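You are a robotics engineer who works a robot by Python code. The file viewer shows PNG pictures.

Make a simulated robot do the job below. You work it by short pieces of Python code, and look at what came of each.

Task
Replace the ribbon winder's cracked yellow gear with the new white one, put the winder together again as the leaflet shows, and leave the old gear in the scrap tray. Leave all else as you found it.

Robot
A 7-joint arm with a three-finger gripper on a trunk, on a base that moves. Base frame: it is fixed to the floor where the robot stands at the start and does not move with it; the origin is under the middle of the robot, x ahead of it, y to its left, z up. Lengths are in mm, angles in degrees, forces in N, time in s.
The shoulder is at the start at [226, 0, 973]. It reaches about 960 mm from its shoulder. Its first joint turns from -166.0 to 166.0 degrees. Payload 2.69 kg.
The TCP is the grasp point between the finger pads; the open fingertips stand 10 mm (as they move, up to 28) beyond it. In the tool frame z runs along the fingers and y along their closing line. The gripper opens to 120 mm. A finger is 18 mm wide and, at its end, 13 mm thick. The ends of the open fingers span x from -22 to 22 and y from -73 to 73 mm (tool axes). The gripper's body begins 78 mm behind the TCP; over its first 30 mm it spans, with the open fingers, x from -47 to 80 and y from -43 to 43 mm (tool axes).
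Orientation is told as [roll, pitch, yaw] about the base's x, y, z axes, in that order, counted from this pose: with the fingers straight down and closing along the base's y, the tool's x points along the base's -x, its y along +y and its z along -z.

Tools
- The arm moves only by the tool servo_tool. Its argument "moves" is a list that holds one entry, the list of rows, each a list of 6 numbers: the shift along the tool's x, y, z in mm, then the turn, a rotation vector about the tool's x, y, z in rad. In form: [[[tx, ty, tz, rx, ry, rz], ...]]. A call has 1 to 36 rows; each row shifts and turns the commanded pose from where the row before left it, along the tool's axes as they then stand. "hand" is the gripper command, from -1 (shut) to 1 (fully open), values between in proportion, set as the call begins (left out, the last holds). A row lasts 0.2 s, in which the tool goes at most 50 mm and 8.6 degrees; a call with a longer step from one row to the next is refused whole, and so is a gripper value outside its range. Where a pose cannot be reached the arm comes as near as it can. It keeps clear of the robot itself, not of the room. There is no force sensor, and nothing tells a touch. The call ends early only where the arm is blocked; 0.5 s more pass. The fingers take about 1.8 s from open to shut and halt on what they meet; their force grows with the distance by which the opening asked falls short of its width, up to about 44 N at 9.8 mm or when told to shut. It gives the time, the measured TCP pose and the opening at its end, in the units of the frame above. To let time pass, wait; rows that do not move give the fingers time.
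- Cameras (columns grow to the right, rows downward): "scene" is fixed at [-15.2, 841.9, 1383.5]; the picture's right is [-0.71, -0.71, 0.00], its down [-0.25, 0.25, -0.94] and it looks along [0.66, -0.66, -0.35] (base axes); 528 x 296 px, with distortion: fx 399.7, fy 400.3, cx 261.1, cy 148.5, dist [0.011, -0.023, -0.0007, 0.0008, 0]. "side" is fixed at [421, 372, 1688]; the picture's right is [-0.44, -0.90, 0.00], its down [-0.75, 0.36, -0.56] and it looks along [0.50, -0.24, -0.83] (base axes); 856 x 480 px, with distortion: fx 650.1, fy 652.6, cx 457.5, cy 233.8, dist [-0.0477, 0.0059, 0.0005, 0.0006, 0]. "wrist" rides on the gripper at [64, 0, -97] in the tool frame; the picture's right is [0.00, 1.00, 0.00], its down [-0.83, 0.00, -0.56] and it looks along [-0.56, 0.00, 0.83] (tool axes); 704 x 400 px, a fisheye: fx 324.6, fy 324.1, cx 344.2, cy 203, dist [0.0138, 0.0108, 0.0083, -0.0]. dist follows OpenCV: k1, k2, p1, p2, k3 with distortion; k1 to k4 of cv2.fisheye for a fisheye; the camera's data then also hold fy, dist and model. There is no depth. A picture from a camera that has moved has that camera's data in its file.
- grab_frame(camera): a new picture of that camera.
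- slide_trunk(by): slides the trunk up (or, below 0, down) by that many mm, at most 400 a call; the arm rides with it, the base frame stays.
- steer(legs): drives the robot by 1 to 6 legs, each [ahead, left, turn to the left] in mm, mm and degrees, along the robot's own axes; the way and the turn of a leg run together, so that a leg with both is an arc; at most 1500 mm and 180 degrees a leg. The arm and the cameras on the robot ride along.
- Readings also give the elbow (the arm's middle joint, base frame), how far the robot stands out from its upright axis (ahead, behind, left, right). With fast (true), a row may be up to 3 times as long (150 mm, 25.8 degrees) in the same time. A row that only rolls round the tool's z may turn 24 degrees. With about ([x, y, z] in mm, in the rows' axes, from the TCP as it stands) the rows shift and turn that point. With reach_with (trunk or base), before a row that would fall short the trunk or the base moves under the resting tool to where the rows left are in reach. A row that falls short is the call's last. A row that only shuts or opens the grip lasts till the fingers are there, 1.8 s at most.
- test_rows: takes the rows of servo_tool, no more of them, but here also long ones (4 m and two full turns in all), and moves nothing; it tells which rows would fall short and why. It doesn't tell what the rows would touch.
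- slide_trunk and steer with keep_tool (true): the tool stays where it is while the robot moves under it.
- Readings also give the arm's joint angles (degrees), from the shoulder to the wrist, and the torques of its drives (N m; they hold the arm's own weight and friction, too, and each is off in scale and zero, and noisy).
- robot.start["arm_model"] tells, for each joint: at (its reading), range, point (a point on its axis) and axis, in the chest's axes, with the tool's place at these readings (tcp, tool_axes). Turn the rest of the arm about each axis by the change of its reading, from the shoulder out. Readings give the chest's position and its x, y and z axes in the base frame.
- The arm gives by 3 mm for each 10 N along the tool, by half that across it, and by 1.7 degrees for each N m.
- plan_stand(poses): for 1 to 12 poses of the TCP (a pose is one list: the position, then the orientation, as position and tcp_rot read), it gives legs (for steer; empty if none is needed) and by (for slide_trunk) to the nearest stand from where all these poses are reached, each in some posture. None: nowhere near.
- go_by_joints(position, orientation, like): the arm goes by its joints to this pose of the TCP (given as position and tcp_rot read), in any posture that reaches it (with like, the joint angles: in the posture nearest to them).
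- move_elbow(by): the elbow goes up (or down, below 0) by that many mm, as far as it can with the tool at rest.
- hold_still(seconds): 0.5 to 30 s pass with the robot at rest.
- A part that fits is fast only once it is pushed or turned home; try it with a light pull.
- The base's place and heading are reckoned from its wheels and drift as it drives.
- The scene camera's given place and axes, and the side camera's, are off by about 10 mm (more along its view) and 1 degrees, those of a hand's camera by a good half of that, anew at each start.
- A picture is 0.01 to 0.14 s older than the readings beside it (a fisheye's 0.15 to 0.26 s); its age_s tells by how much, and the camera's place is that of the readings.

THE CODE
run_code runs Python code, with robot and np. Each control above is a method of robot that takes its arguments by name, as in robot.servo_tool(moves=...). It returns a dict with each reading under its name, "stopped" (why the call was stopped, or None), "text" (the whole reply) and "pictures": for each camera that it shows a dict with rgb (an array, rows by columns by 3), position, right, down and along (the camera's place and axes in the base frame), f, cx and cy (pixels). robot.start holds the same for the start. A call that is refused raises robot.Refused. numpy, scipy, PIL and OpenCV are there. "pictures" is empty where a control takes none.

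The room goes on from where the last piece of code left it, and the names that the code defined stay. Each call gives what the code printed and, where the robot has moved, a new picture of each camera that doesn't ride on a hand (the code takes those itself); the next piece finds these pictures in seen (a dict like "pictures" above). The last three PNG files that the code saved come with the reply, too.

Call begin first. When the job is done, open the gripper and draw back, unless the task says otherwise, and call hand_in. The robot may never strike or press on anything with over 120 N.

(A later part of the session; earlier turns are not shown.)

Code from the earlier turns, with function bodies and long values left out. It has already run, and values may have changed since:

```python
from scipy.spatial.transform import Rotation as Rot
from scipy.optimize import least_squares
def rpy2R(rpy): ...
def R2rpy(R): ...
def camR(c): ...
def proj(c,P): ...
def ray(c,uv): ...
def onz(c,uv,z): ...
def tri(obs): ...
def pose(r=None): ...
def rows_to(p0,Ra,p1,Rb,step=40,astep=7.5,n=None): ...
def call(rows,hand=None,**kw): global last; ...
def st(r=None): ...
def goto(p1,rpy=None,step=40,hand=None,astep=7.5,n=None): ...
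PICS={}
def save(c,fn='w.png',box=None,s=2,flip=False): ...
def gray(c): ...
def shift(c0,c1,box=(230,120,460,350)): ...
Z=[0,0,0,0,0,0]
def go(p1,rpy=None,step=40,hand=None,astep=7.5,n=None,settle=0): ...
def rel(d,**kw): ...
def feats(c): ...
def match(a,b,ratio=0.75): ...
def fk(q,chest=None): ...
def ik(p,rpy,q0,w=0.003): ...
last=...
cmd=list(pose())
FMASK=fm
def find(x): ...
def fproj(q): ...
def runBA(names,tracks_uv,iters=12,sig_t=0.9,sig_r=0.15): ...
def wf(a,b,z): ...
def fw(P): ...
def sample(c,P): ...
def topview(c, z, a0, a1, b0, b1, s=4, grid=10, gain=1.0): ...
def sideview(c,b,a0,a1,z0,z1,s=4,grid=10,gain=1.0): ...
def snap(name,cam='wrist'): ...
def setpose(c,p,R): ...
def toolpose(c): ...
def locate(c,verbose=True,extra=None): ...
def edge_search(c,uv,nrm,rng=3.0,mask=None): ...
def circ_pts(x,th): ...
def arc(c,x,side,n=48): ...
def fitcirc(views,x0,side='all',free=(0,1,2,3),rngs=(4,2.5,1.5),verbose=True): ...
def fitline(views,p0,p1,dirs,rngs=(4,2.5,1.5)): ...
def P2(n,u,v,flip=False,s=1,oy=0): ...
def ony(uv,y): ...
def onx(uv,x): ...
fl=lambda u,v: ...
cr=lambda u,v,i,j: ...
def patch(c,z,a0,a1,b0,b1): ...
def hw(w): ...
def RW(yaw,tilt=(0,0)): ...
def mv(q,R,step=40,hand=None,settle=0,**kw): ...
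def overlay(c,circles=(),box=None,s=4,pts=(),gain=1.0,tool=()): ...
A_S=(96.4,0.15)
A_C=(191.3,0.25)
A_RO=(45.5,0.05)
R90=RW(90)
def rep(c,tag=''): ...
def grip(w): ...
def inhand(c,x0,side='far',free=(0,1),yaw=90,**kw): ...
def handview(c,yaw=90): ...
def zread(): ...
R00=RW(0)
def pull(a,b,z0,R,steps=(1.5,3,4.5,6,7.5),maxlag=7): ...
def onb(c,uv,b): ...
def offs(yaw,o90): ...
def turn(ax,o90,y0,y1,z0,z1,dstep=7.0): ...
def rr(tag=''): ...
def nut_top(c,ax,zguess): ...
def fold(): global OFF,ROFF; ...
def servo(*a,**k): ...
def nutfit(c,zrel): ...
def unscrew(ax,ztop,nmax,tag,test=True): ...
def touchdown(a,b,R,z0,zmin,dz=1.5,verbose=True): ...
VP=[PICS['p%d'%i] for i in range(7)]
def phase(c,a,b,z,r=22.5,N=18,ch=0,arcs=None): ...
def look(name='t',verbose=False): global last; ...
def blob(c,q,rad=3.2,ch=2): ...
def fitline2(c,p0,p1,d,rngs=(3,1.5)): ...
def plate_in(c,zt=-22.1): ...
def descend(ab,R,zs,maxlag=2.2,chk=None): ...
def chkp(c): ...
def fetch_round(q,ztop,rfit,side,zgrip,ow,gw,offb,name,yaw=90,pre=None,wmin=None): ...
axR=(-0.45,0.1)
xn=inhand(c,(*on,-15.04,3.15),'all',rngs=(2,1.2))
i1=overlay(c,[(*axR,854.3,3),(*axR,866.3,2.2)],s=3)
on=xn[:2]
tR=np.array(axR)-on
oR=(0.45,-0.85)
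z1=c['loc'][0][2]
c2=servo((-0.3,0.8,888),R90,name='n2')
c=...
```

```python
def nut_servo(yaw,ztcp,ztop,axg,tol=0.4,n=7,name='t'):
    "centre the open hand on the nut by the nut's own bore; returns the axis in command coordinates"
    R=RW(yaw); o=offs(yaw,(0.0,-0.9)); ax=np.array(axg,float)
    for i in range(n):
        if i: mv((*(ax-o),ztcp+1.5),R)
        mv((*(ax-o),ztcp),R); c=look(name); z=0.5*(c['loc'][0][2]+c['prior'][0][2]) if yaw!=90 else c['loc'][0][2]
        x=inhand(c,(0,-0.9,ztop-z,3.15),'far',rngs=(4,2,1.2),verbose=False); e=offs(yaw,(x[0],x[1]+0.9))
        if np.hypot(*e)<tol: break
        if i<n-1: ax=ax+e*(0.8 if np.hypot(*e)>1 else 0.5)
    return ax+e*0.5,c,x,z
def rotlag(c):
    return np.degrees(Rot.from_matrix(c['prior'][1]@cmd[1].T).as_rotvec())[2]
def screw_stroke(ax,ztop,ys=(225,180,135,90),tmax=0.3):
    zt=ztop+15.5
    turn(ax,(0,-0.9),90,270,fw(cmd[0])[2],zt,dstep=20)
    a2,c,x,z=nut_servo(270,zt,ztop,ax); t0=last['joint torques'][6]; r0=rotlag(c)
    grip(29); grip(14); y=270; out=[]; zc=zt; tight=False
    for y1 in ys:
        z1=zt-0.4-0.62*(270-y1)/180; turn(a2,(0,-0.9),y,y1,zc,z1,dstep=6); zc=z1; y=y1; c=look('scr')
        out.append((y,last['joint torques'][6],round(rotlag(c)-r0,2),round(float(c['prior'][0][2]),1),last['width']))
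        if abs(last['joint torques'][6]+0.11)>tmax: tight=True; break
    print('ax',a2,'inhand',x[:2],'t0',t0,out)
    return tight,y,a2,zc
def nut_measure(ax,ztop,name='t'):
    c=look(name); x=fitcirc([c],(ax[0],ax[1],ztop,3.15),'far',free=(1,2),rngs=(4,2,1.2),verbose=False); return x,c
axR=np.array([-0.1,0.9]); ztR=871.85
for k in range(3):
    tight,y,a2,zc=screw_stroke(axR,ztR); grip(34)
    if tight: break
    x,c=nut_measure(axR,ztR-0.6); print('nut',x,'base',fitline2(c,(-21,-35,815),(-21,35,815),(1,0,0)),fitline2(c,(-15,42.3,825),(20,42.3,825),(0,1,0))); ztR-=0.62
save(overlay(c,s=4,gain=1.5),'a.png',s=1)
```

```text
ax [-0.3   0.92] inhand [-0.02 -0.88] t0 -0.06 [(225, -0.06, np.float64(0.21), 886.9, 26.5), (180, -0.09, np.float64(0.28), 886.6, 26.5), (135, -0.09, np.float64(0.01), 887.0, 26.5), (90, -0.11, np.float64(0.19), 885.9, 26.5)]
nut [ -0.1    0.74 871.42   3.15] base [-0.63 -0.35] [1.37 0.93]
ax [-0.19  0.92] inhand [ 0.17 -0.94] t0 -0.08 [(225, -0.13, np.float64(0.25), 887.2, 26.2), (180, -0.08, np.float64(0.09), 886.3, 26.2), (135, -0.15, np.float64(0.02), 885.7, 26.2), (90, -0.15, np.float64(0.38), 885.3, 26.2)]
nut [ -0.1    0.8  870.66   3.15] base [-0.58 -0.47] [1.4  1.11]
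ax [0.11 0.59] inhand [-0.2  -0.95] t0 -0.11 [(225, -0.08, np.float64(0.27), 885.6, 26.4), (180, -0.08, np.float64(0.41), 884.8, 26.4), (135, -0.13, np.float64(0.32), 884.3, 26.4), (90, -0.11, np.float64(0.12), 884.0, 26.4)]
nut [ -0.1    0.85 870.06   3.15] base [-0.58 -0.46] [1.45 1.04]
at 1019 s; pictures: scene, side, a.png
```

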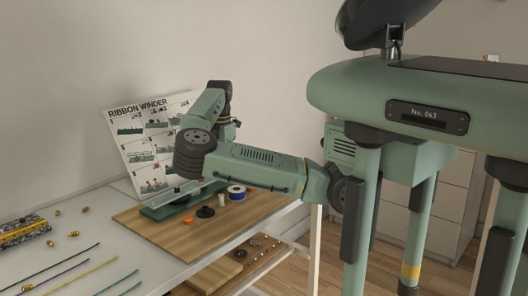

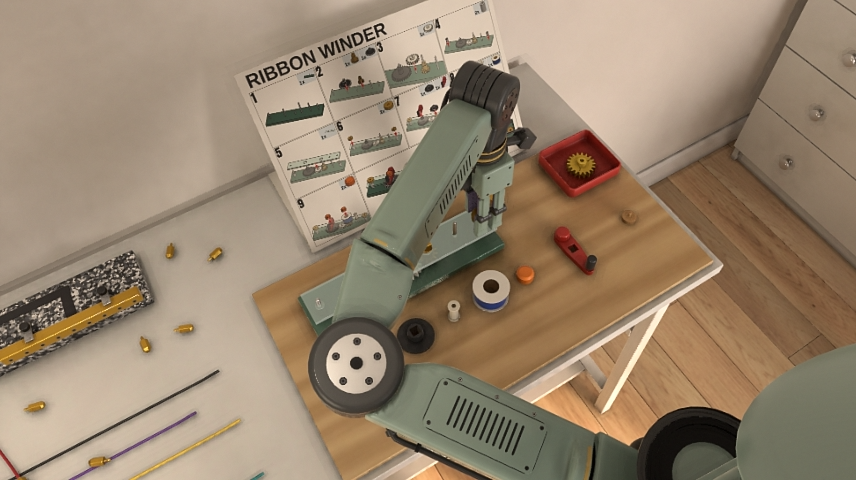

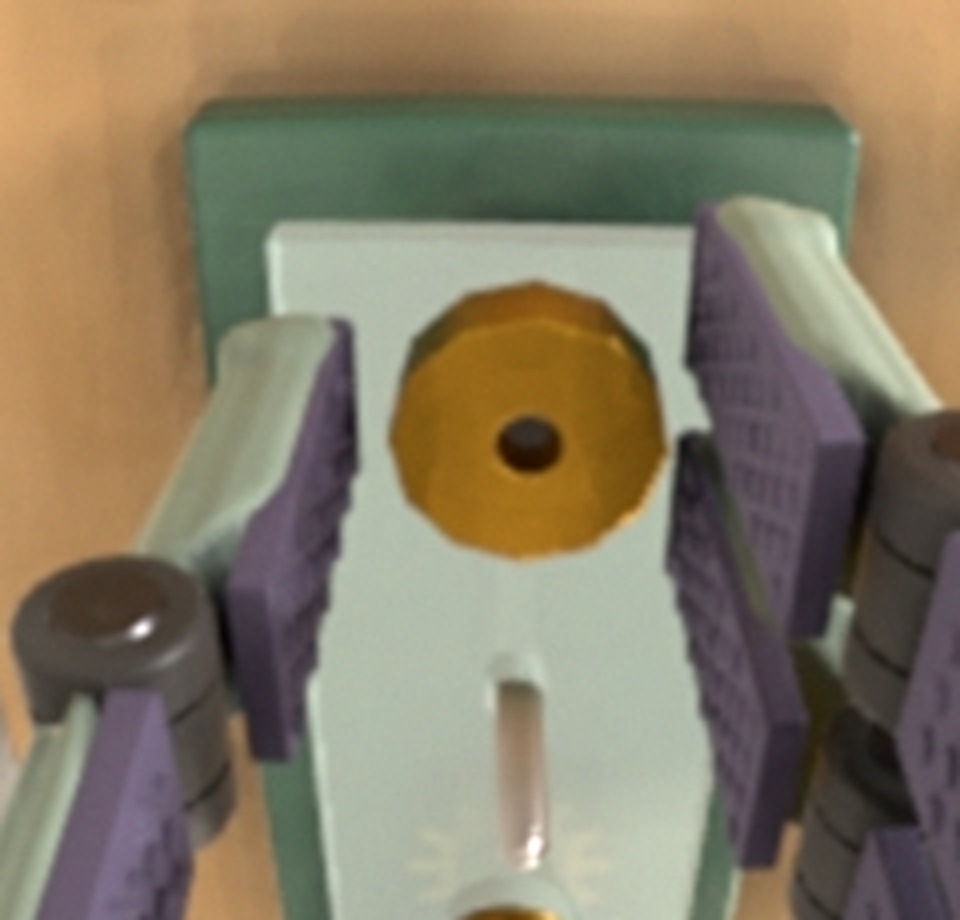

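```python
def nutphase(c):
    "phase of the 12-gon in the hand, from its outline"
    h=handview(c); x=inhand(c,(0,-0.9,-15.5,3.15),'far',rngs=(4,2,1.2),verbose=False)
    th=np.radians(np.r_[np.arange(-50,50,2.)]); cc=np.array([x[0],x[1],-15.5,13.2]); uv=proj(h,circ_pts(cc,th)); tg=proj(h,circ_pts(cc,th+0.01))-uv; nr=np.c_[tg[:,1],-tg[:,0]]; nr/=np.linalg.norm(nr,axis=1)[:,None]
    e,ok,_=edge_search(h,uv,nr,2.5); P=fw(onz(h,e,-15.5)); r=np.hypot(P[:,0]-x[0],P[:,1]-x[1])
    A=np.c_[np.ones_like(th),np.cos(th),np.sin(th),np.cos(12*th),np.sin(12*th)][ok]; s=np.linalg.lstsq(A,r[ok],rcond=None)[0]
    return round(float(np.degrees(np.arctan2(s[4],s[3]))/12%30),1)
def screw_stroke(ax,ztop,ys=(225,180,135,90),tmax=0.22,gw=14):
    zt=ztop+15.5
    turn(ax,(0,-0.9),90,270,fw(cmd[0])[2],zt,dstep=20)
    a2,c,x,z=nut_servo(270,zt,ztop,ax); r0=rotlag(c)
    grip(30); grip(gw); y=270; out=[]; zc=zt; tight=False; c=look('scr'); ph=nutphase(c); out.append((y,ph))
    for y1 in ys:
        z1=zt-0.4-0.62*(270-y1)/180; turn(a2,(0,-0.9),y,y1,zc,z1,dstep=5); zc=z1; y=y1; c=look('scr')
        out.append((y,last['joint torques'][6],float(round(rotlag(c)-r0,2)),last['width'],nutphase(c)))
        if abs(last['joint torques'][6]+0.11)>tmax: tight=True; break
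    print('ax',a2,'inhand',x[:2],out)
    return tight,y,a2,zc
for k in range(2):
    tight,y,a2,zc=screw_stroke(axR,ztR); grip(34)
    if tight: break
    x,c=nut_measure(axR,ztR-0.6); print('nut',x); ztR-=0.62
if not tight:
    tight,y,a2,zc=screw_stroke(axR,ztR,ys=range(255,89,-15),gw=21); print(tight,y)
save(overlay(PICS['scr'],s=4,gain=1.5),'a.png',s=1)
```

```text
ax [-0.24  0.3 ] inhand [-0.16 -0.84] [(270, 1.1), (225, -0.12, -0.32, 26.4, 1.9), (180, -0.05, -0.45, 26.4, 3.0), (135, -0.06, -0.12, 26.4, 2.0), (90, -0.09, -0.03, 26.4, 2.6)]
nut [ -0.1    0.95 869.62   3.15]
ax [-0.08 -0.01] inhand [ 0.09 -1.12] [(270, 1.3), (225, -0.08, 0.1, 26.3, 2.0), (180, -0.14, 0.08, 26.3, 3.3), (135, -0.1, 0.03, 26.3, 1.9), (90, -0.06, 0.01, 26.3, 2.4)]
nut [ -0.1    1.07 868.96   3.15]
ax [-0.07 -0.47] inhand [ 0.31 -0.77] [(270, 0.9), (255, -0.12, -0.13, 26.4, 0.2), (240, -0.15, -0.3, 26.4, 28.5), (225, -0.15, -0.27, 26.4, 2.8), (210, -0.13, -0.27, 26.4, 29.9), (195, -0.06, -0.06, 26.4, 2.8), (180, -0.05, -0.02, 26.4, 3.0), (165, -0.09, -0.13, 26.4, 2.8), (150, -0.11, -0.06, 26.4, 1.1), (135, -0.07, -0.23, 26.4, 1.4), (120, -0.08, 0.03, 26.4, 1.6), (105, -0.12, -0.26, 26.4, 1.7), (90, -0.09, -0.11, 26.4, 27.2)]
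False 90
at 1087 s; pictures: scene, side, a.png
```

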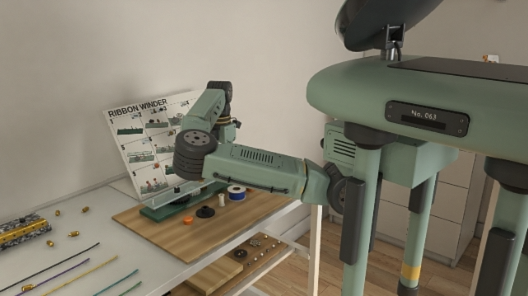

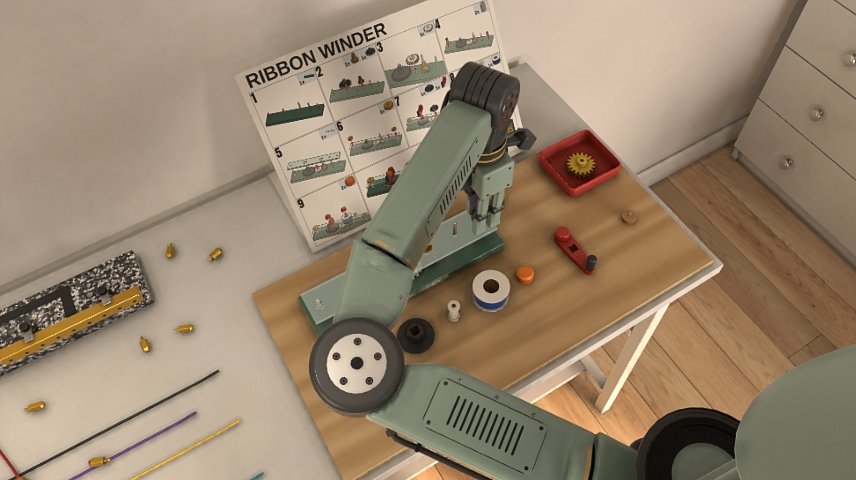

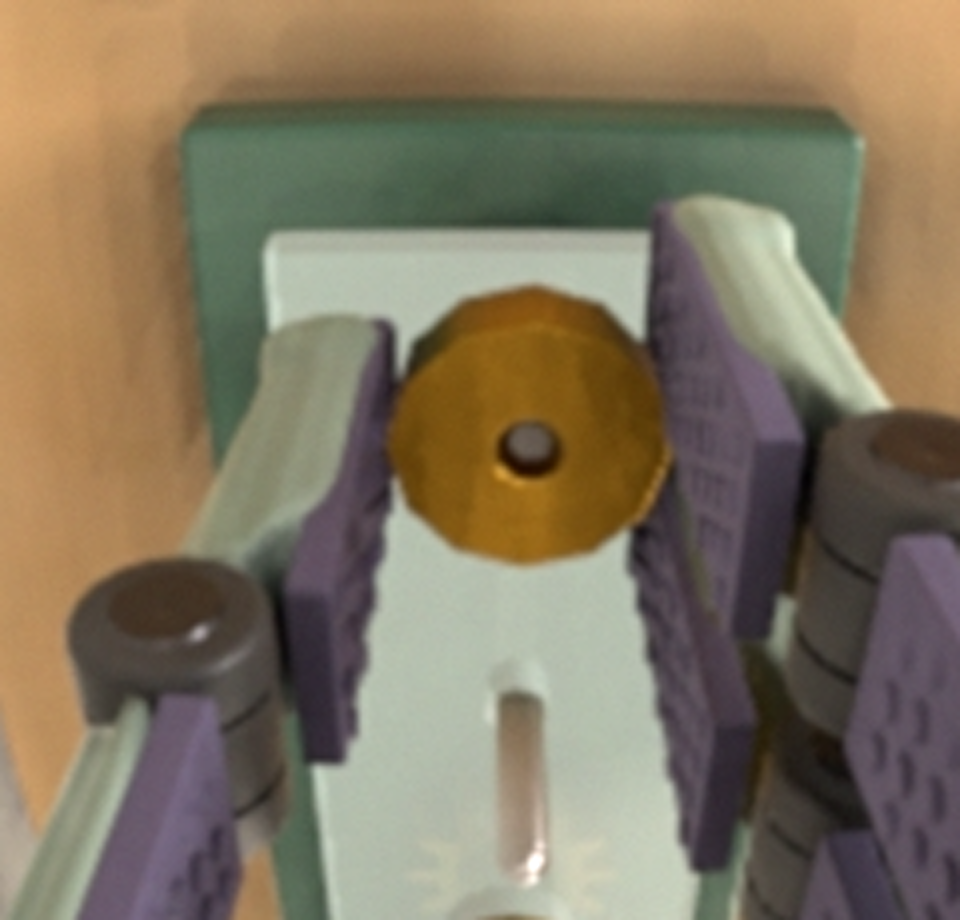

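```python
grip(34); x,c=nut_measure(axR,868.3); print('nut',x); ztR=868.3
c=servo((axR[0],axR[1]+0.9,ztR+15.7),R90,tol=0.6)
tight,y,a2,zc=screw_stroke(axR,ztR,ys=range(258,89,-12),gw=21); print(tight,y)
save(overlay(PICS['scr'],s=4,gain=1.5),'a.png',s=1)
```

```text
nut [ -0.1    1.41 868.19   3.15]
!! off by [ 3.75 -1.62 -1.58] 0.33 None
servo it 3 at [  0.1    2.   883.69] rot err [ 0.09  0.15 -0.08] OFF [-2.38  0.75  0.63] [ 0.09  0.16 -0.04]
ax [-0.67  1.69] inhand [-0.02 -1.07] [(270, 0.5), (258, -0.1, 0.27, 26.3, 0.2), (246, -0.08, 0.31, 26.3, 28.3), (234, -0.04, 0.21, 26.3, 29.1), (222, -0.11, 0.27, 26.3, 29.3), (210, -0.07, 0.23, 26.3, 27.1), (198, -0.05, 0.32, 26.3, 0.1), (186, -0.09, 0.09, 26.3, 2.6), (174, -0.07, 0.4, 26.3, 2.2), (162, -0.04, 0.34, 26.3, 1.4), (150, -0.1, 0.26, 26.3, 0.0), (138, -0.08, 0.41, 26.3, 0.0), (126, -0.05, 0.47, 26.3, 10.0), (114, -0.03, 0.46, 26.3, 25.4), (102, -0.07, 0.1, 26.3, 24.2), (90, -0.09, 0.57, 26.3, 23.7)]
False 90
at 1125 s; pictures: scene, side, a.png
```

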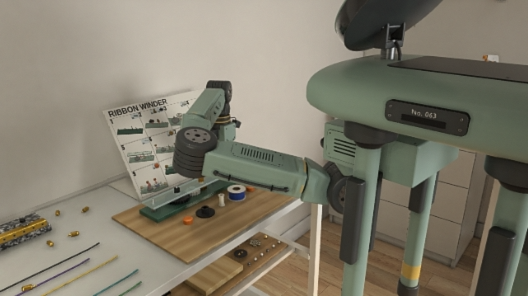

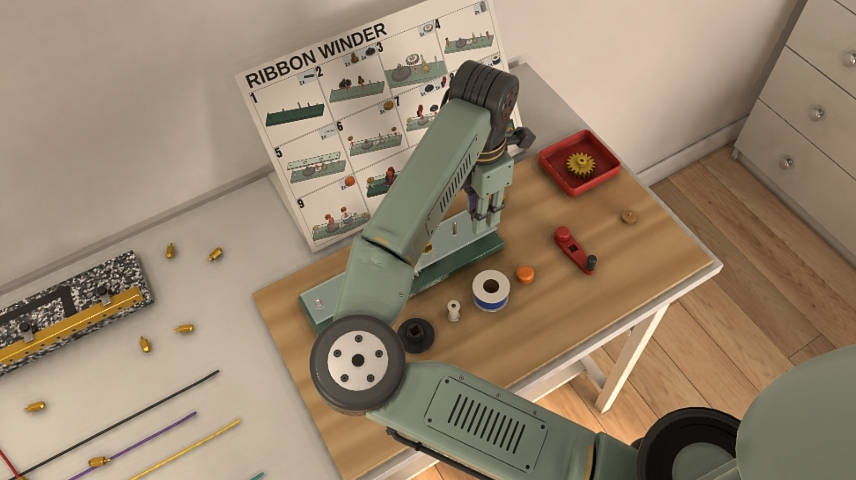

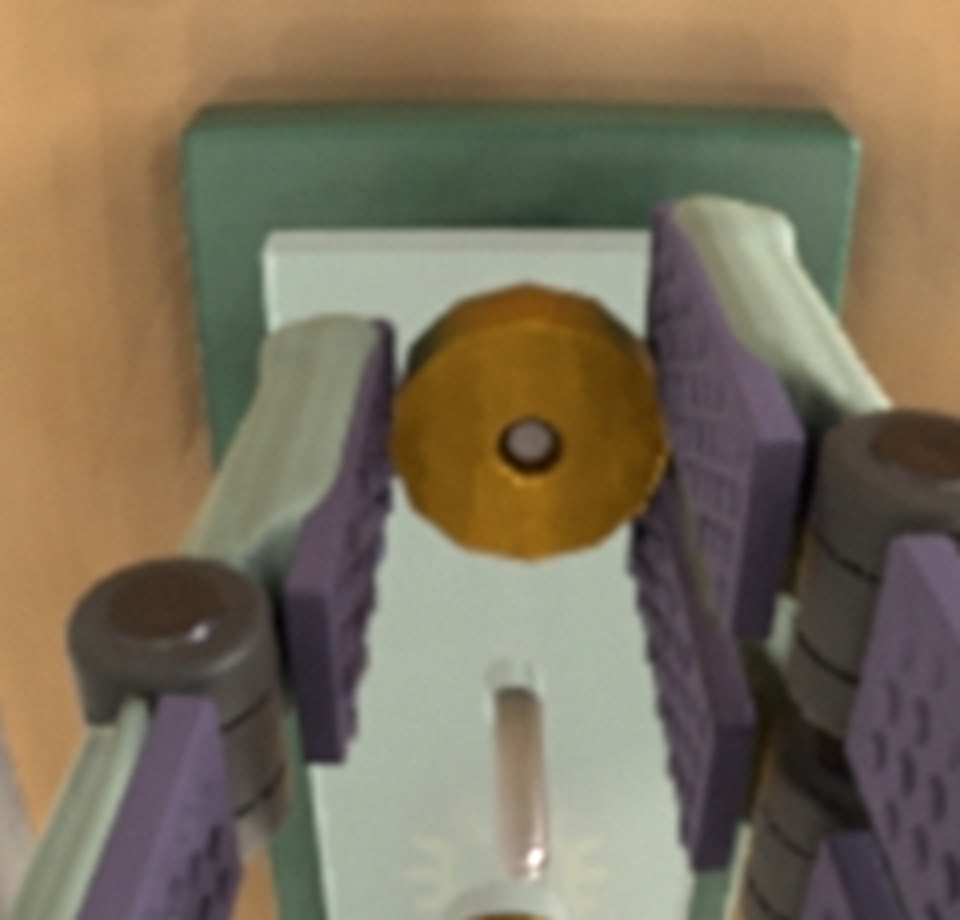

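```python
grip(34); c=servo((-0.1,2.2,886.1),R90,tol=0.5,name='nR_chk')
def nut_rel(c,ax):
    xh=fitcirc([c],(ax[0],ax[1],868.3,3.15),'far',free=(0,1),rngs=(3,2,1.2),verbose=False)
    pp_=fw(onz(c,blob(c,(xh[0]-0.5,xh[1],868.3),rad=2.6),868.3))
    xo=fitcirc([c],(xh[0],xh[1],857.6,13.1),'near',free=(0,1),rngs=(3,1.5),verbose=False)
    return xh[:2],pp_[:2],round(xh[0]-pp_[0],2),xo[:2]
for n,ax in (('nutR_pre',(-0.4,0)),('nutR_2',(-0.2,0)),('nR_chk',(-0.2,1.3)),('nutL_pre',(276.6,0.2))):
    c=PICS[n]; print(n,*nut_rel(c,ax),fitline2(c,(-21,-35,815),(-21,35,815),(1,0,0)) if 'L' not in n else '')
save(np.hstack([topview(PICS[n],868.3,-20,20,b-20,b+20,s=17,grid=5,gain=1.5) for n,b in (('nutR_pre',0),('nR_chk',1.3))]),'a.png',s=1)
```

```text
servo it 7 at [  0.01   2.2  885.61] rot err [-0.04 -0.15 -0.01] OFF [-1.48  0.14 -0.86] [ 0.09 -0.1  -0.08]
nutR_pre [-0.5  -0.07] [-1.26  0.14] 0.75 [-0.44  0.09] [-0.9  -0.73]
nutR_2 [-0.13 -0.1 ] [-1.12  0.06] 0.99 [-0.16  0.  ] [-0.65 -0.82]
nR_chk [-0.27  1.99] [-1.    2.08] 0.73 [-0.22  2.08] [-0.87 -0.38]
nutL_pre [275.27   1.02] [275.95   0.13] -0.68 [276.91   0.1 ]
at 1139 s; pictures: scene, side, a.png
```

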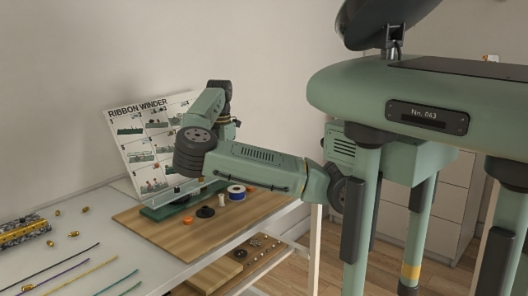

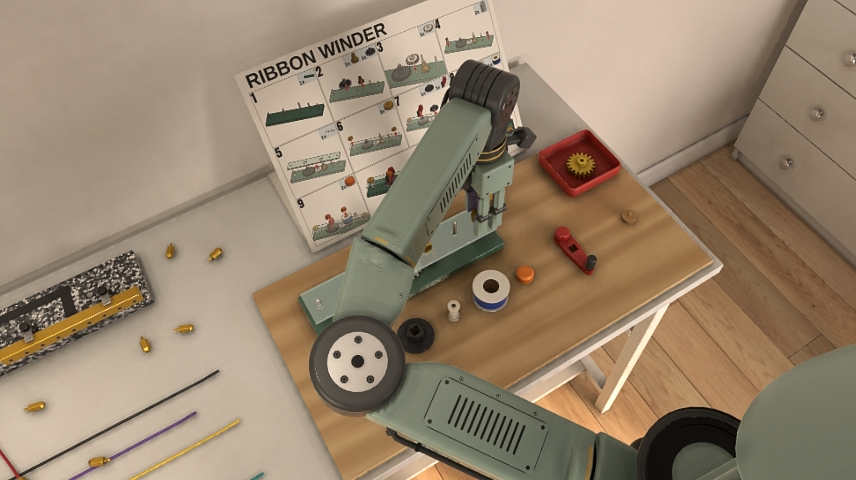

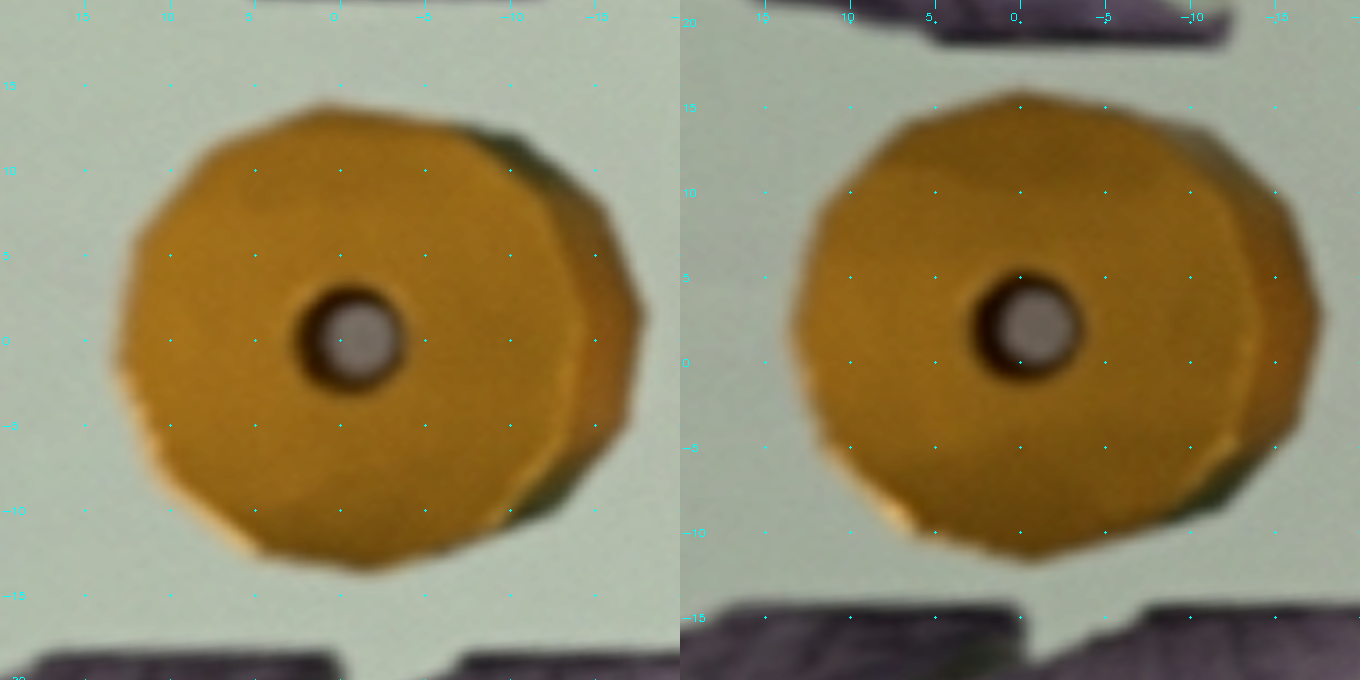

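```python
def nutphase(c,zt=-15.5):
    h=handview(c); x=inhand(c,(0,-0.9,zt-10.7,13.1),'near',rngs=(4,2,1.5),verbose=False)
    th=np.radians(180+np.arange(-42,42.1,1.5)); cc=np.array([x[0],x[1],zt-10.7,13.1]); uv=proj(h,circ_pts(cc,th)); tg=proj(h,circ_pts(cc,th+0.01))-uv; nr=np.c_[tg[:,1],-tg[:,0]]; nr/=np.linalg.norm(nr,axis=1)[:,None]
    e,ok,_=edge_search(h,uv,nr,1.8); P=fw(onz(h,e,zt-10.7)); r=np.hypot(P[:,0]-x[0],P[:,1]-x[1])
    A=np.c_[np.ones_like(th),np.cos(th),np.sin(th),np.cos(12*th),np.sin(12*th)][ok]; s=np.linalg.lstsq(A,r[ok],rcond=None)[0]
    return round(float((np.degrees(np.arctan2(s[4],s[3]))/12+15)%30-15),1)
def snug(ax,ztop,y0=120,y1=90,dy=4,tmax=0.25):
    zt=ztop+15.5
    turn(ax,(0,-0.9),90,y0,fw(cmd[0])[2],zt,dstep=8)
    a2,c,x,z=nut_servo(y0,zt,ztop,ax); grip(30); grip(14); c=look('scr'); r0=rotlag(c); print(y0,last['joint torques'][6],nutphase(c),last['width']); y=y0
    while y>y1:
        turn(a2,(0,-0.9),y,y-dy,zt,zt); y-=dy; c=look('scr'); t=last['joint torques'][6]
        print(y,'tq',t,'lag',round(rotlag(c)-r0,2),'phase',nutphase(c),last['width'])
        if abs(t+0.11)>tmax: break
    return y,a2
axR=np.array([-0.2,2.0]); y,a2=snug(axR,868.2)
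grip(34); turn(a2,(0,-0.9),y,90,883.7,886); c=look('nR_chk2'); print(*nut_rel(c,(-0.2,2.0)),nutphase(c,868.2-c['loc'][0][2]))
```

```text
120 -0.13 -1.6 26.8
116 tq -0.13 lag 0.08 phase -3.9 26.3
112 tq -0.05 lag -0.23 phase -4.2 26.3
108 tq -0.07 lag -0.11 phase -4.2 26.3
104 tq -0.08 lag -0.15 phase -4.5 26.3
100 tq -0.04 lag 0.12 phase -4.6 26.3
96 tq -0.06 lag -0.12 phase -4.8 26.3
92 tq -0.03 lag 0.26 phase -4.9 26.3
88 tq -0.05 lag -0.04 phase -5.0 26.3
[-0.26  2.21] [-0.95  2.26] 0.69 [-0.18  2.26] -2.4
at 1154 s; pictures: scene, side
```

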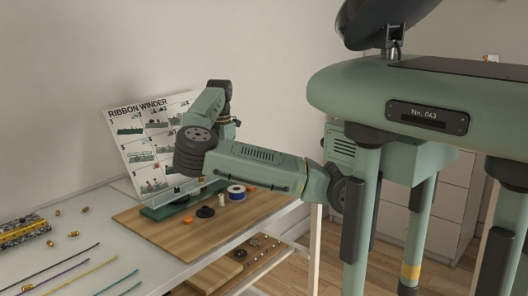

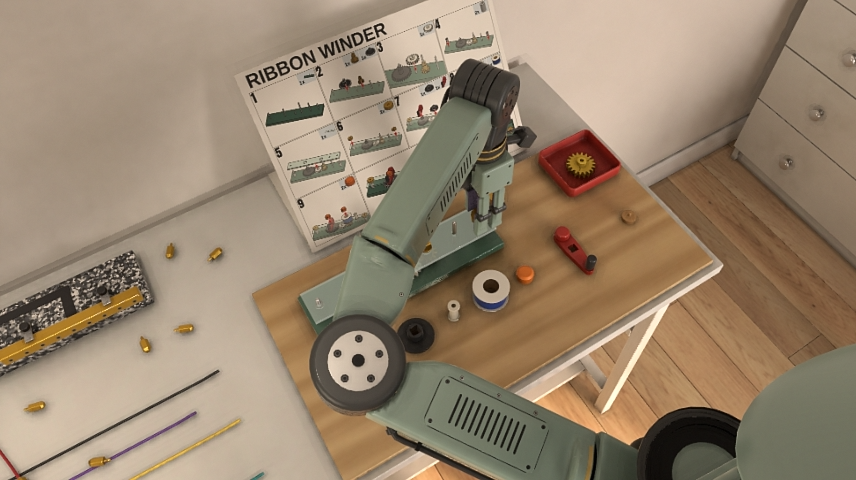

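```python
c=servo((-0.2,3.1,884),R90,tol=0.6)
axR=np.array([-0.2,2.2]); y,a2=snug(axR,868.1,y0=180,y1=90,dy=6,tmax=0.22)
grip(34); turn(a2,(0,-0.9),y,90,883.6,886); c=look('nR_chk3'); print(*nut_rel(c,(-0.2,2.2)),nutphase(c,868.1-c['loc'][0][2]))
```

```text
servo it 0 at [ -0.48   3.01 884.15] rot err [-0.1  -0.05  0.22] OFF [0. 0. 0.] [0. 0. 0.]
180 -0.16 -3.3 26.8
174 tq -0.01 lag 0.2 phase -6.1 25.9
168 tq -0.05 lag 0.14 phase -6.2 25.9
162 tq -0.02 lag 0.36 phase -6.4 25.9
156 tq -0.01 lag 0.18 phase -6.4 25.9
150 tq -0.06 lag 0.15 phase -6.9 25.9
144 tq -0.05 lag 0.3 phase -6.9 25.9
138 tq -0.1 lag 0.09 phase -6.7 25.9
132 tq -0.02 lag 0.31 phase -6.9 25.9
126 tq -0.04 lag 0.23 phase -6.9 25.9
120 tq 0.0 lag 0.12 phase -7.2 25.9
114 tq 0.02 lag 0.1 phase -7.6 25.9
108 tq -0.02 lag 0.38 phase -7.4 25.9
102 tq -0.01 lag 0.43 phase -7.8 25.9
96 tq -0.01 lag 0.26 phase -7.7 25.9
90 tq 0.02 lag 0.18 phase -7.7 25.9
[-0.3   2.38] [-0.95  2.48] 0.64 [-0.17  2.49] -7.3
at 1189 s; pictures: scene, side
```

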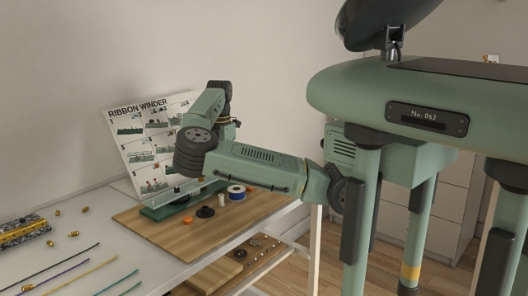

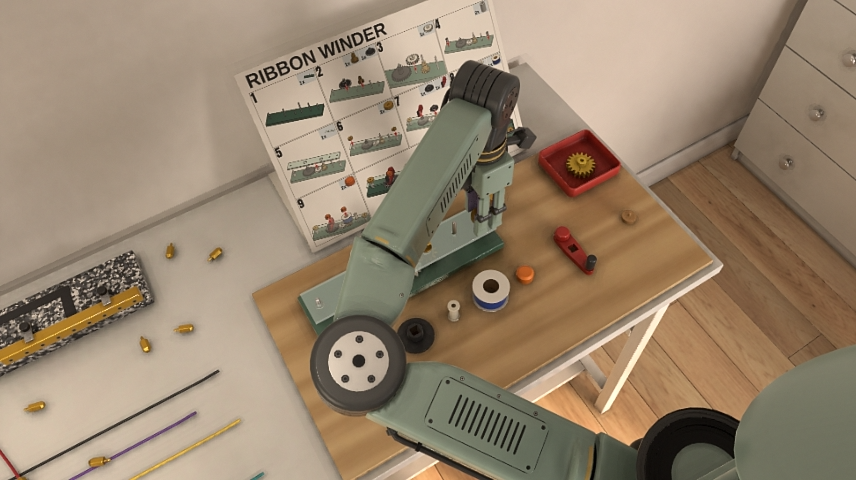

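```python
mv((-0.2,3,900),R90,step=8); mv((20,0,935),R90); call([Z],hand=1)
SURV=[((20,0,925),R90),((100,0,935),R90),((200,0,925),R90),((270,0,925),R00),((190,0,925),R00),((100,0,930),R00),((20,0,925),R00)]
def survey(tag,idx=range(7)):
    out=[]
    for i in idx:
        q,R=SURV[i]; mv(np.array(q)+(0,0,10),R); mv(q,R); out.append(look(tag+str(i)))
    return out
def fit_pin(views,ab,z0,z1,r=3.0,rngs=(4,2,1.2)):
    x=np.array(list(ab)+[r],float); zs=np.linspace(z0,z1,14)
    def pts(c,x,s):
        d=x[:2]-fw(c['position'])[:2]; D=np.linalg.norm(d); d/=D; n=np.array([-d[1],d[0]]); k=x[2]/D
        q=x[:2]+x[2]*(s*n*np.sqrt(1-k*k)-d*k); return wf(np.full_like(zs,q[0]),np.full_like(zs,q[1]),zs)
    for rng in rngs:
        obs=[]
        for c in views:
            if np.linalg.norm(x[:2]-fw(c['position'])[:2])<25 or np.linalg.norm(x[:2]-fw(c['position'])[:2])>130: continue
            for s in (-1,1):
                P=pts(c,x,s); uv=proj(c,P); tg=proj(c,P+[0,0,.1])-uv; nr=np.c_[tg[:,1],-tg[:,0]]; nr/=np.linalg.norm(nr,axis=1)[:,None]
                e,ok,_=edge_search(c,uv,nr,rng,FMASK if c['w']>115 else None)
                if ok.sum(): obs.append((c,s,ok,e,nr))
        f=lambda x:np.r_[np.concatenate([((proj(c,pts(c,x,s))-e)*nr).sum(1)[ok] for c,s,ok,e,nr in obs]),(x[2]-r)*3]
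        sol=least_squares(f,x,loss='cauchy',f_scale=0.3); x=sol.x
    return x,len(sol.fun),round(float(np.median(np.abs(sol.fun))),2)
def base_edges(views,d0=(0,0,0),rngs=(4,2,1.2)):
    "planar shift (da, db at a=0, db at a=277) of the base against the model"
    x=np.array(d0,float); t=np.linspace(0,1,30)
    L=[((-12,42.6,824.5),(290,42.6,824.5),'b+'),((-12,-42.4,824.5),(290,-42.4,824.5),'b-'),((-21.3,-34,824.5),(-21.3,34,824.5),'a-'),((298,-34,824.5),(298,34,824.5),'a+')]
    def pts(x,l,z):
        Q=np.array(l[0])+np.outer(t,np.array(l[1])-l[0]); th=(x[2]-x[1])/277
        return wf(Q[:,0]+x[0]-th*Q[:,1],Q[:,1]+x[1]+th*Q[:,0],np.full_like(t,z))
    for rng in rngs:
        obs=[]
        for c in views:
            cw=fw(c['position'])
            for l in L:
                outside={'b+':cw[1]>43,'b-':cw[1]<-43,'a-':cw[0]<-22,'a+':cw[0]>299}[l[2]]; z=815.5 if outside else 824.5
                P=pts(x,l,z); uv=proj(c,P); tg=np.gradient(uv,axis=0); nr=np.c_[tg[:,1],-tg[:,0]]; nr/=np.linalg.norm(nr,axis=1)[:,None]
                e,ok,_=edge_search(c,uv,nr,rng,FMASK if c['w']>115 else None); ok&=np.linalg.norm(P-c['position'],axis=1)<250
                d=P-c['position']; Q=fw(c['position']+d*((854-c['position'][2])/d[:,2])[:,None]); ok&=~((np.abs(Q[:,1])<31)&(Q[:,0]>-20)&(Q[:,0]<298))
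                if ok.sum(): obs.append((c,l,z,ok,e,nr))
        sol=least_squares(lambda x:np.concatenate([((proj(c,pts(x,l,z))-e)*nr).sum(1)[ok] for c,l,z,ok,e,nr in obs]),x,loss='cauchy',f_scale=0.3); x=sol.x
    return x,len(sol.fun),round(float(np.median(np.abs(sol.fun))),2)
VQ=survey('q')
print('old',base_edges(VP)); d=base_edges(VQ,(0,2.4,0)); print('new',d)
for n,ab,z0,z1 in [('roller',A_RO,858,880),('spool',A_S,875,894),('crank',A_C,869,873),('postL',(276.6,0.2),856,864)]:
    s=d[0][1]+(d[0][2]-d[0][1])*ab[0]/277
    print(n,'old',fit_pin(VP,ab,z0,z1),'new',fit_pin(VQ,(ab[0]+d[0][0],ab[1]+s),z0,z1))
```

```text
old (array([ 0.32, -0.34, -0.06]), 173, 0.29)
new (array([0.53, 2.3 , 0.6 ]), 174, 0.34)
roller old (array([45.7 ,  0.01,  2.92]), 84, 0.13) new (array([45.79,  2.18,  2.93]), 83, 0.09)
spool old (array([96.86,  0.  ,  2.96]), 94, 0.11) new (array([96.88,  1.86,  2.98]), 93, 0.14)
crank old (array([192.05,   0.12,   3.04]), 80, 0.13) new (array([191.86,   1.27,   3.02]), 82, 0.07)
postL old (array([276.61,   0.59,   2.22]), 52, 0.1) new (array([278.28,   2.63,   2.23]), 44, 0.1)
at 1208 s; pictures: scene, side
```

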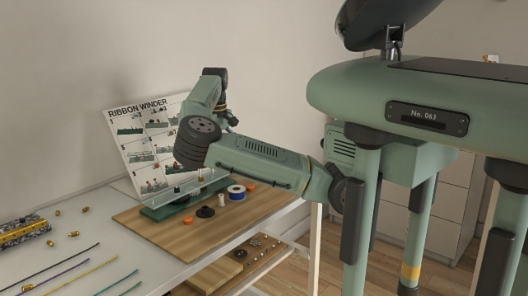

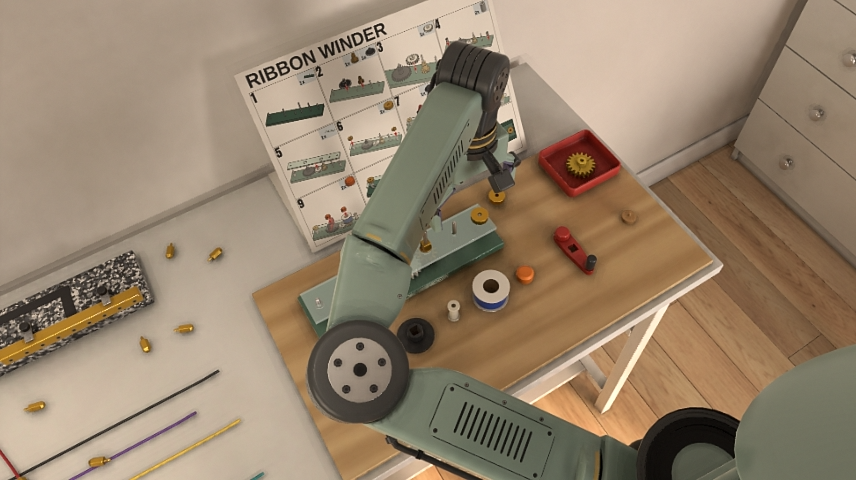

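```python
xl=fitcirc([PICS[n] for n in ('nutR_up2','nutR_lost','q6','p6','nutL_rel')],(-66,45.3,825.5,3.15),'all',free=(0,1,2),rngs=(4,2,1.2))
xn,c=fetch_round(xl[:3],xl[2],3.15,'all',xl[2]+15,38,12,-0.9,'nutL',pre=30)
print(nutphase(c,xn[2])); save(overlay(c,s=4),'a.png',s=1)
```

```text
[-63.85  45.35 825.4    3.15] n 240 med 0.26
[-63.89  45.71 825.4    3.15] n 48 med 0.1
[-63.86  45.95 825.4    3.15] n 48 med 0.15
servo it 0 at [-63.69  46.48 840.17] rot err [-0.16 -0.06 -0.13] OFF [0. 0. 0.] [0. 0. 0.]
 cmd [-63.86  46.85 840.4 ] at [-63.83  46.2  840.35] lag [ 0.03 -0.66 -0.05] rot [-0.04 -0.16  0.05] w 26.4 tq [20.85, -7.14] -0.08
[ -0.18  -1.01 -14.95   3.15] n 48 med 0.17
dz 2 w 26.4 [ -0.17  -1.02 -14.95   3.15] n 48 med 0.17
dz 6 w 26.4 [ -0.18  -1.03 -14.95   3.15] n 48 med 0.14
dz 20 w 26.4 [ -0.18  -1.03 -14.95   3.15] n 48 med 0.15
w 26.4 [ -0.17  -1.02 -14.95   3.15] n 48 med 0.1
-5.1
at 1229 s; pictures: scene, side, a.png
```

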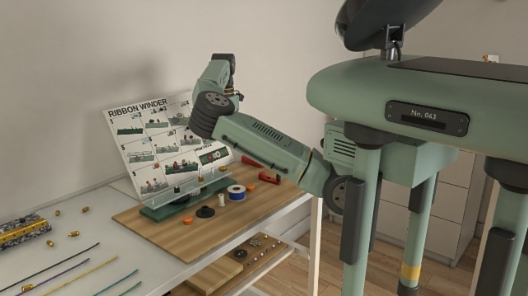

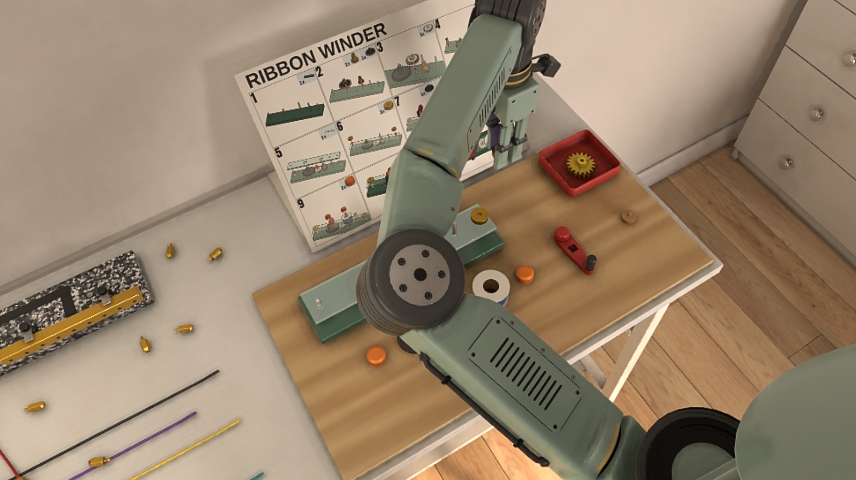

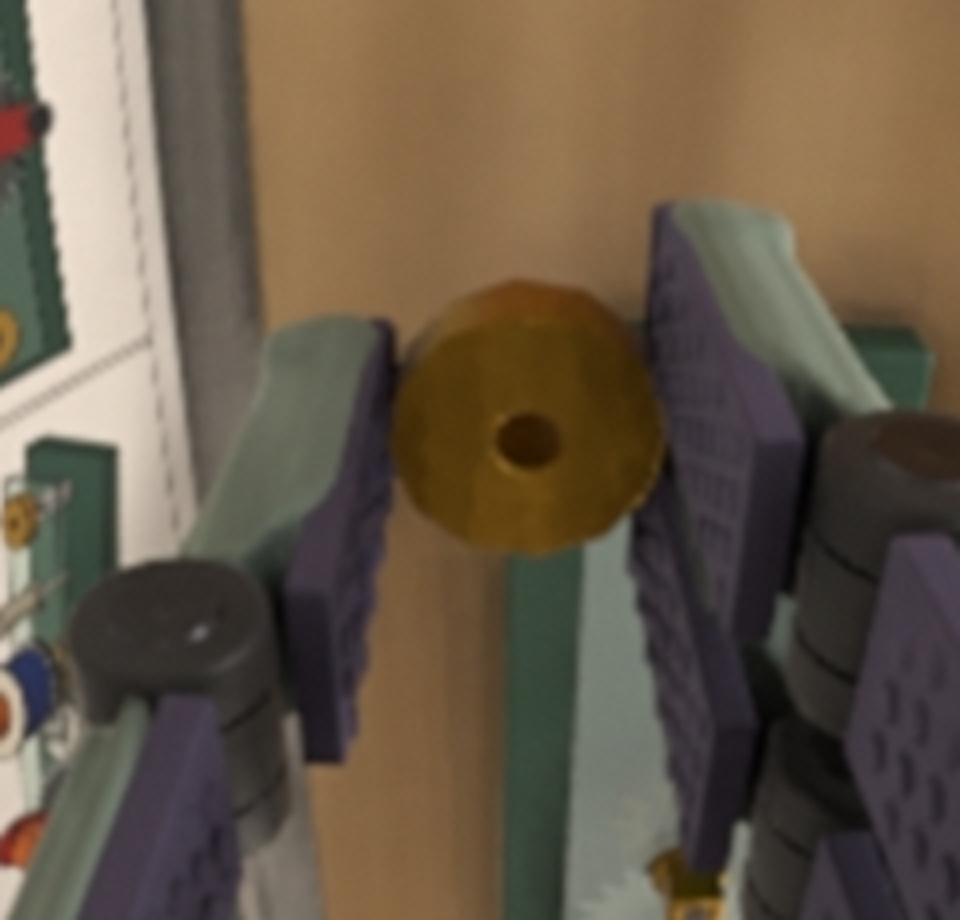

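```python
axL=np.array([276.7,0.8]); on=xn[:2].copy(); tL=axL-on
mv((60,0,955),R90,step=15); mv((*tL,955),R90,step=15); mv((*tL,935),R90,step=10); c=servo((*tL,932),R90,tol=0.6,name='nutL_hov'); xn=inhand(c,xn,'all',rngs=(2,1.2)); locate(c)
def locedges(c,db=0):
    return np.r_[fitline2(c,(215,42.6+db,824.5),(255,42.6+db,824.5),(0,1,0)),fitline2(c,(215,-42.4+db,824.5),(255,-42.4+db,824.5),(0,1,0)),fitline2(c,(294.3,-18,854.3),(294.3,18,854.3),(1,0,0)),fitline2(c,(363,-50,810.6),(363,50,810.6),(1,0,0),rngs=(6,2))]
for n in ('nutL_pre','nutL1','k12','p2'): print(n,locedges(PICS[n]))
for n in ('q2','nutL_hov'): print(n,locedges(PICS[n],0.9))
i1=overlay(c,[(*axL,854.3,3),(*axL,866.3,2.2)],s=8,box=(304,70,404,170)); i2=overlay(c,s=8,box=(304,70,404,170)); save(np.hstack([i1,i2]),'a.png',s=1)
```

```text
servo it 2 at [276.51   1.85 931.89] rot err [ 0.01  0.17 -0.08] OFF [ 0.3  -0.95 -0.4 ] [ 0.    0.1  -0.04]
[  0.51  -1.01 -14.95   3.15] n 48 med 0.19
locate n 27 / 27 d [-0.3  -0.54 -0.06 -0.02  0.04 -0.02] sd [0.25 0.18 0.3 ]
nutL_pre [ 0.51  0.57  0.96 -0.55 -0.64 -0.43 -2.85 -2.04]
nutL1 [ 0.6   0.69  1.19 -0.59 -0.27 -0.54 -0.21 -2.58]
k12 [-0.06  0.44  0.91 -0.52 -0.47 -0.52 -2.24 -1.98]
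p2 [ 0.05  0.02 -0.12 -0.18  0.06 -0.09 -7.6  -7.37]
q2 [ 0.18  0.12  0.07 -0.26  0.8   0.96 -7.91 -7.63]
nutL_hov [ 0.65  0.58 -0.32 -0.49  0.46  0.54 -4.06  5.84]
at 1239 s; pictures: scene, side, a.png
```

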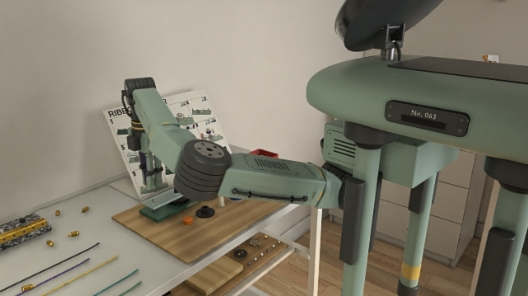

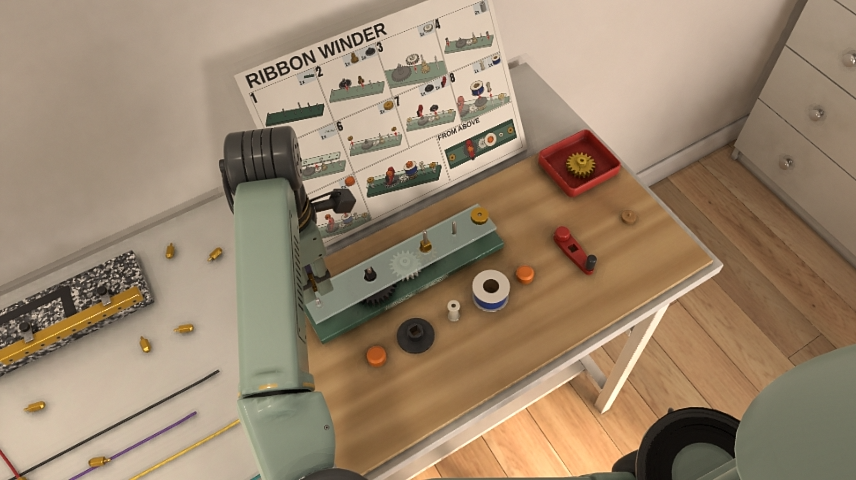

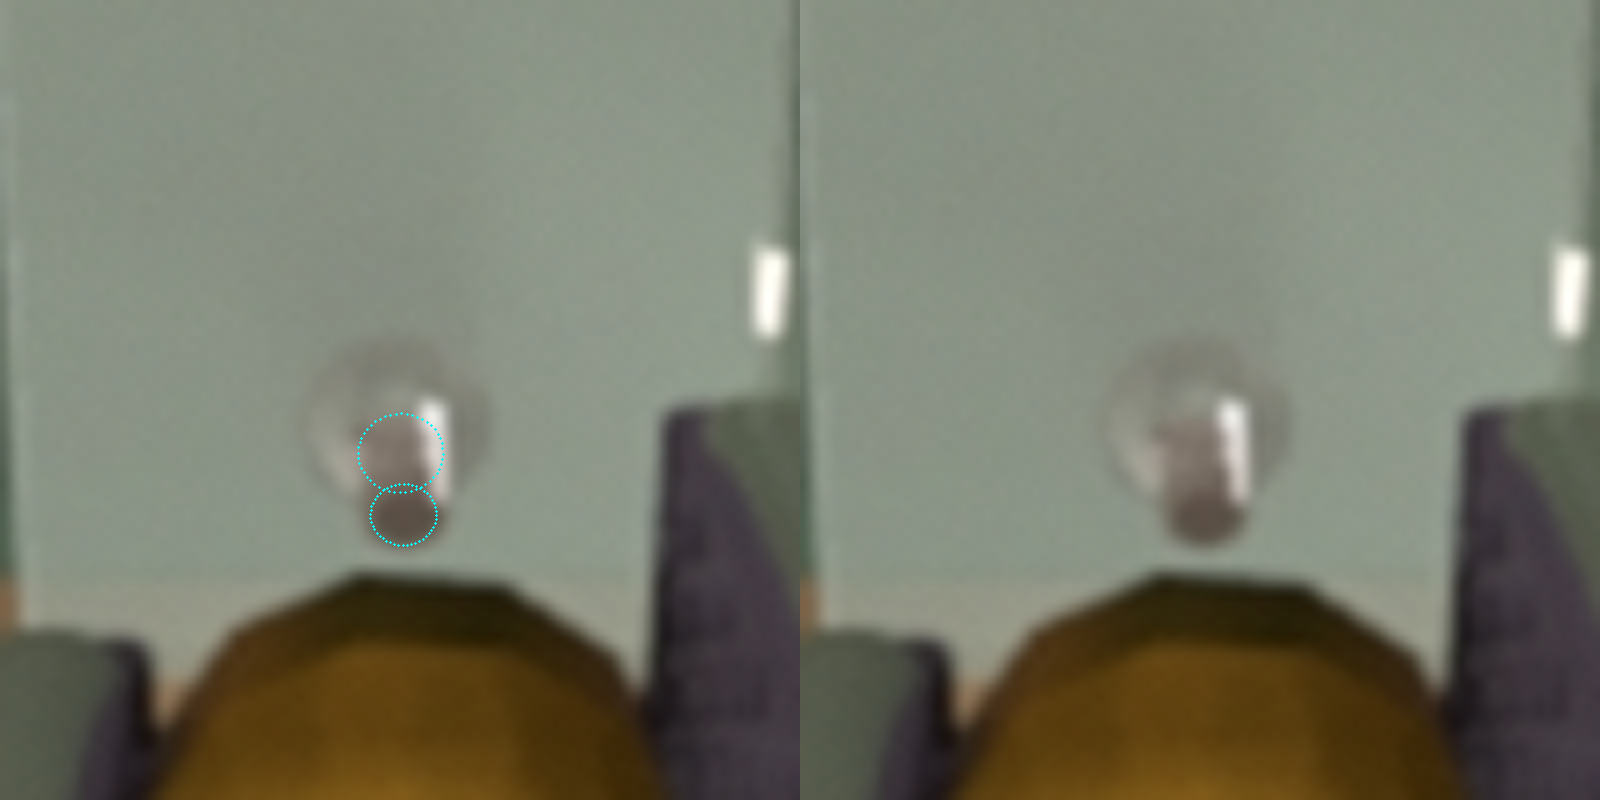

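```python
tL=axL-xn[:2]; mv((*tL,902),R90,step=6); c=look(); xn=inhand(c,xn,'all',rngs=(2,1.2)); tL=axL-xn[:2]
c=servo((*tL,899),R90,tol=0.3,n=12); xn=inhand(c,xn,'all',rngs=(2,1.2)); print(last['width'],locedges(c,0.9))
ok,c=descend(tL,R90,[897,895.5,894,892,890,888.5,887,885.8],maxlag=1.6); xn=inhand(c,xn,'all',rngs=(2,1.2))
save(overlay(c,s=4),'a.png',s=1)
```

```text
[  0.5   -1.01 -14.95   3.15] n 48 med 0.25
servo it 1 at [276.24   1.7  899.24] rot err [ 0.01  0.13 -0.08] OFF [-0.09 -0.18 -0.1 ] [ 0.01  0.04 -0.01]
[  0.52  -0.97 -14.95   3.15] n 48 med 0.27
26.4 [ 0.67  0.51 -0.31 -0.54 -0.96  1.49 -2.04 -1.21]
 cmd [276.2    1.81 897.  ] at [276.28   1.8  896.71] lag [ 0.09 -0.02 -0.29] rot [ 0.03 -0.11  0.06] w 26.4 tq [20.86, -7.07] -0.16
 cmd [276.2    1.81 895.5 ] at [276.29   1.78 894.89] lag [ 0.09 -0.03 -0.61] rot [-0.   -0.12  0.04] w 26.4 tq [20.8, -7.44] -0.13
 cmd [276.2    1.81 894.  ] at [276.18   1.86 893.57] lag [-0.02  0.05 -0.43] rot [ 0.02 -0.15  0.07] w 26.4 tq [20.83, -7.29] -0.1
 cmd [276.2    1.81 892.  ] at [276.28   1.89 892.11] lag [0.08 0.08 0.11] rot [ 0.05 -0.11  0.04] w 26.4 tq [20.62, -7.18] -0.09
 cmd [276.2    1.81 890.  ] at [276.34   1.95 890.12] lag [0.14 0.13 0.12] rot [ 0.03 -0.07  0.01] w 26.4 tq [20.78, -7.67] -0.1
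 cmd [276.2    1.81 888.5 ] at [276.17   1.73 887.29] lag [-0.02 -0.08 -1.21] rot [-0.02 -0.04  0.06] w 26.4 tq [21.51, -8.21] -0.13
 cmd [276.2    1.81 887.  ] at [276.14   1.71 887.34] lag [-0.06 -0.11  0.34] rot [-0.02 -0.06  0.07] w 26.4 tq [19.15, -6.58] -0.07
 cmd [276.2    1.81 885.8 ] at [276.19   1.59 887.42] lag [-0.01 -0.22  1.62] rot [-0.03 -0.06  0.05] w 26.4 tq [18.74, -5.97] -0.12
resistance
[  0.45  -0.99 -14.95   3.15] n 46 med 0.46
at 1252 s; pictures: scene, side, a.png
```

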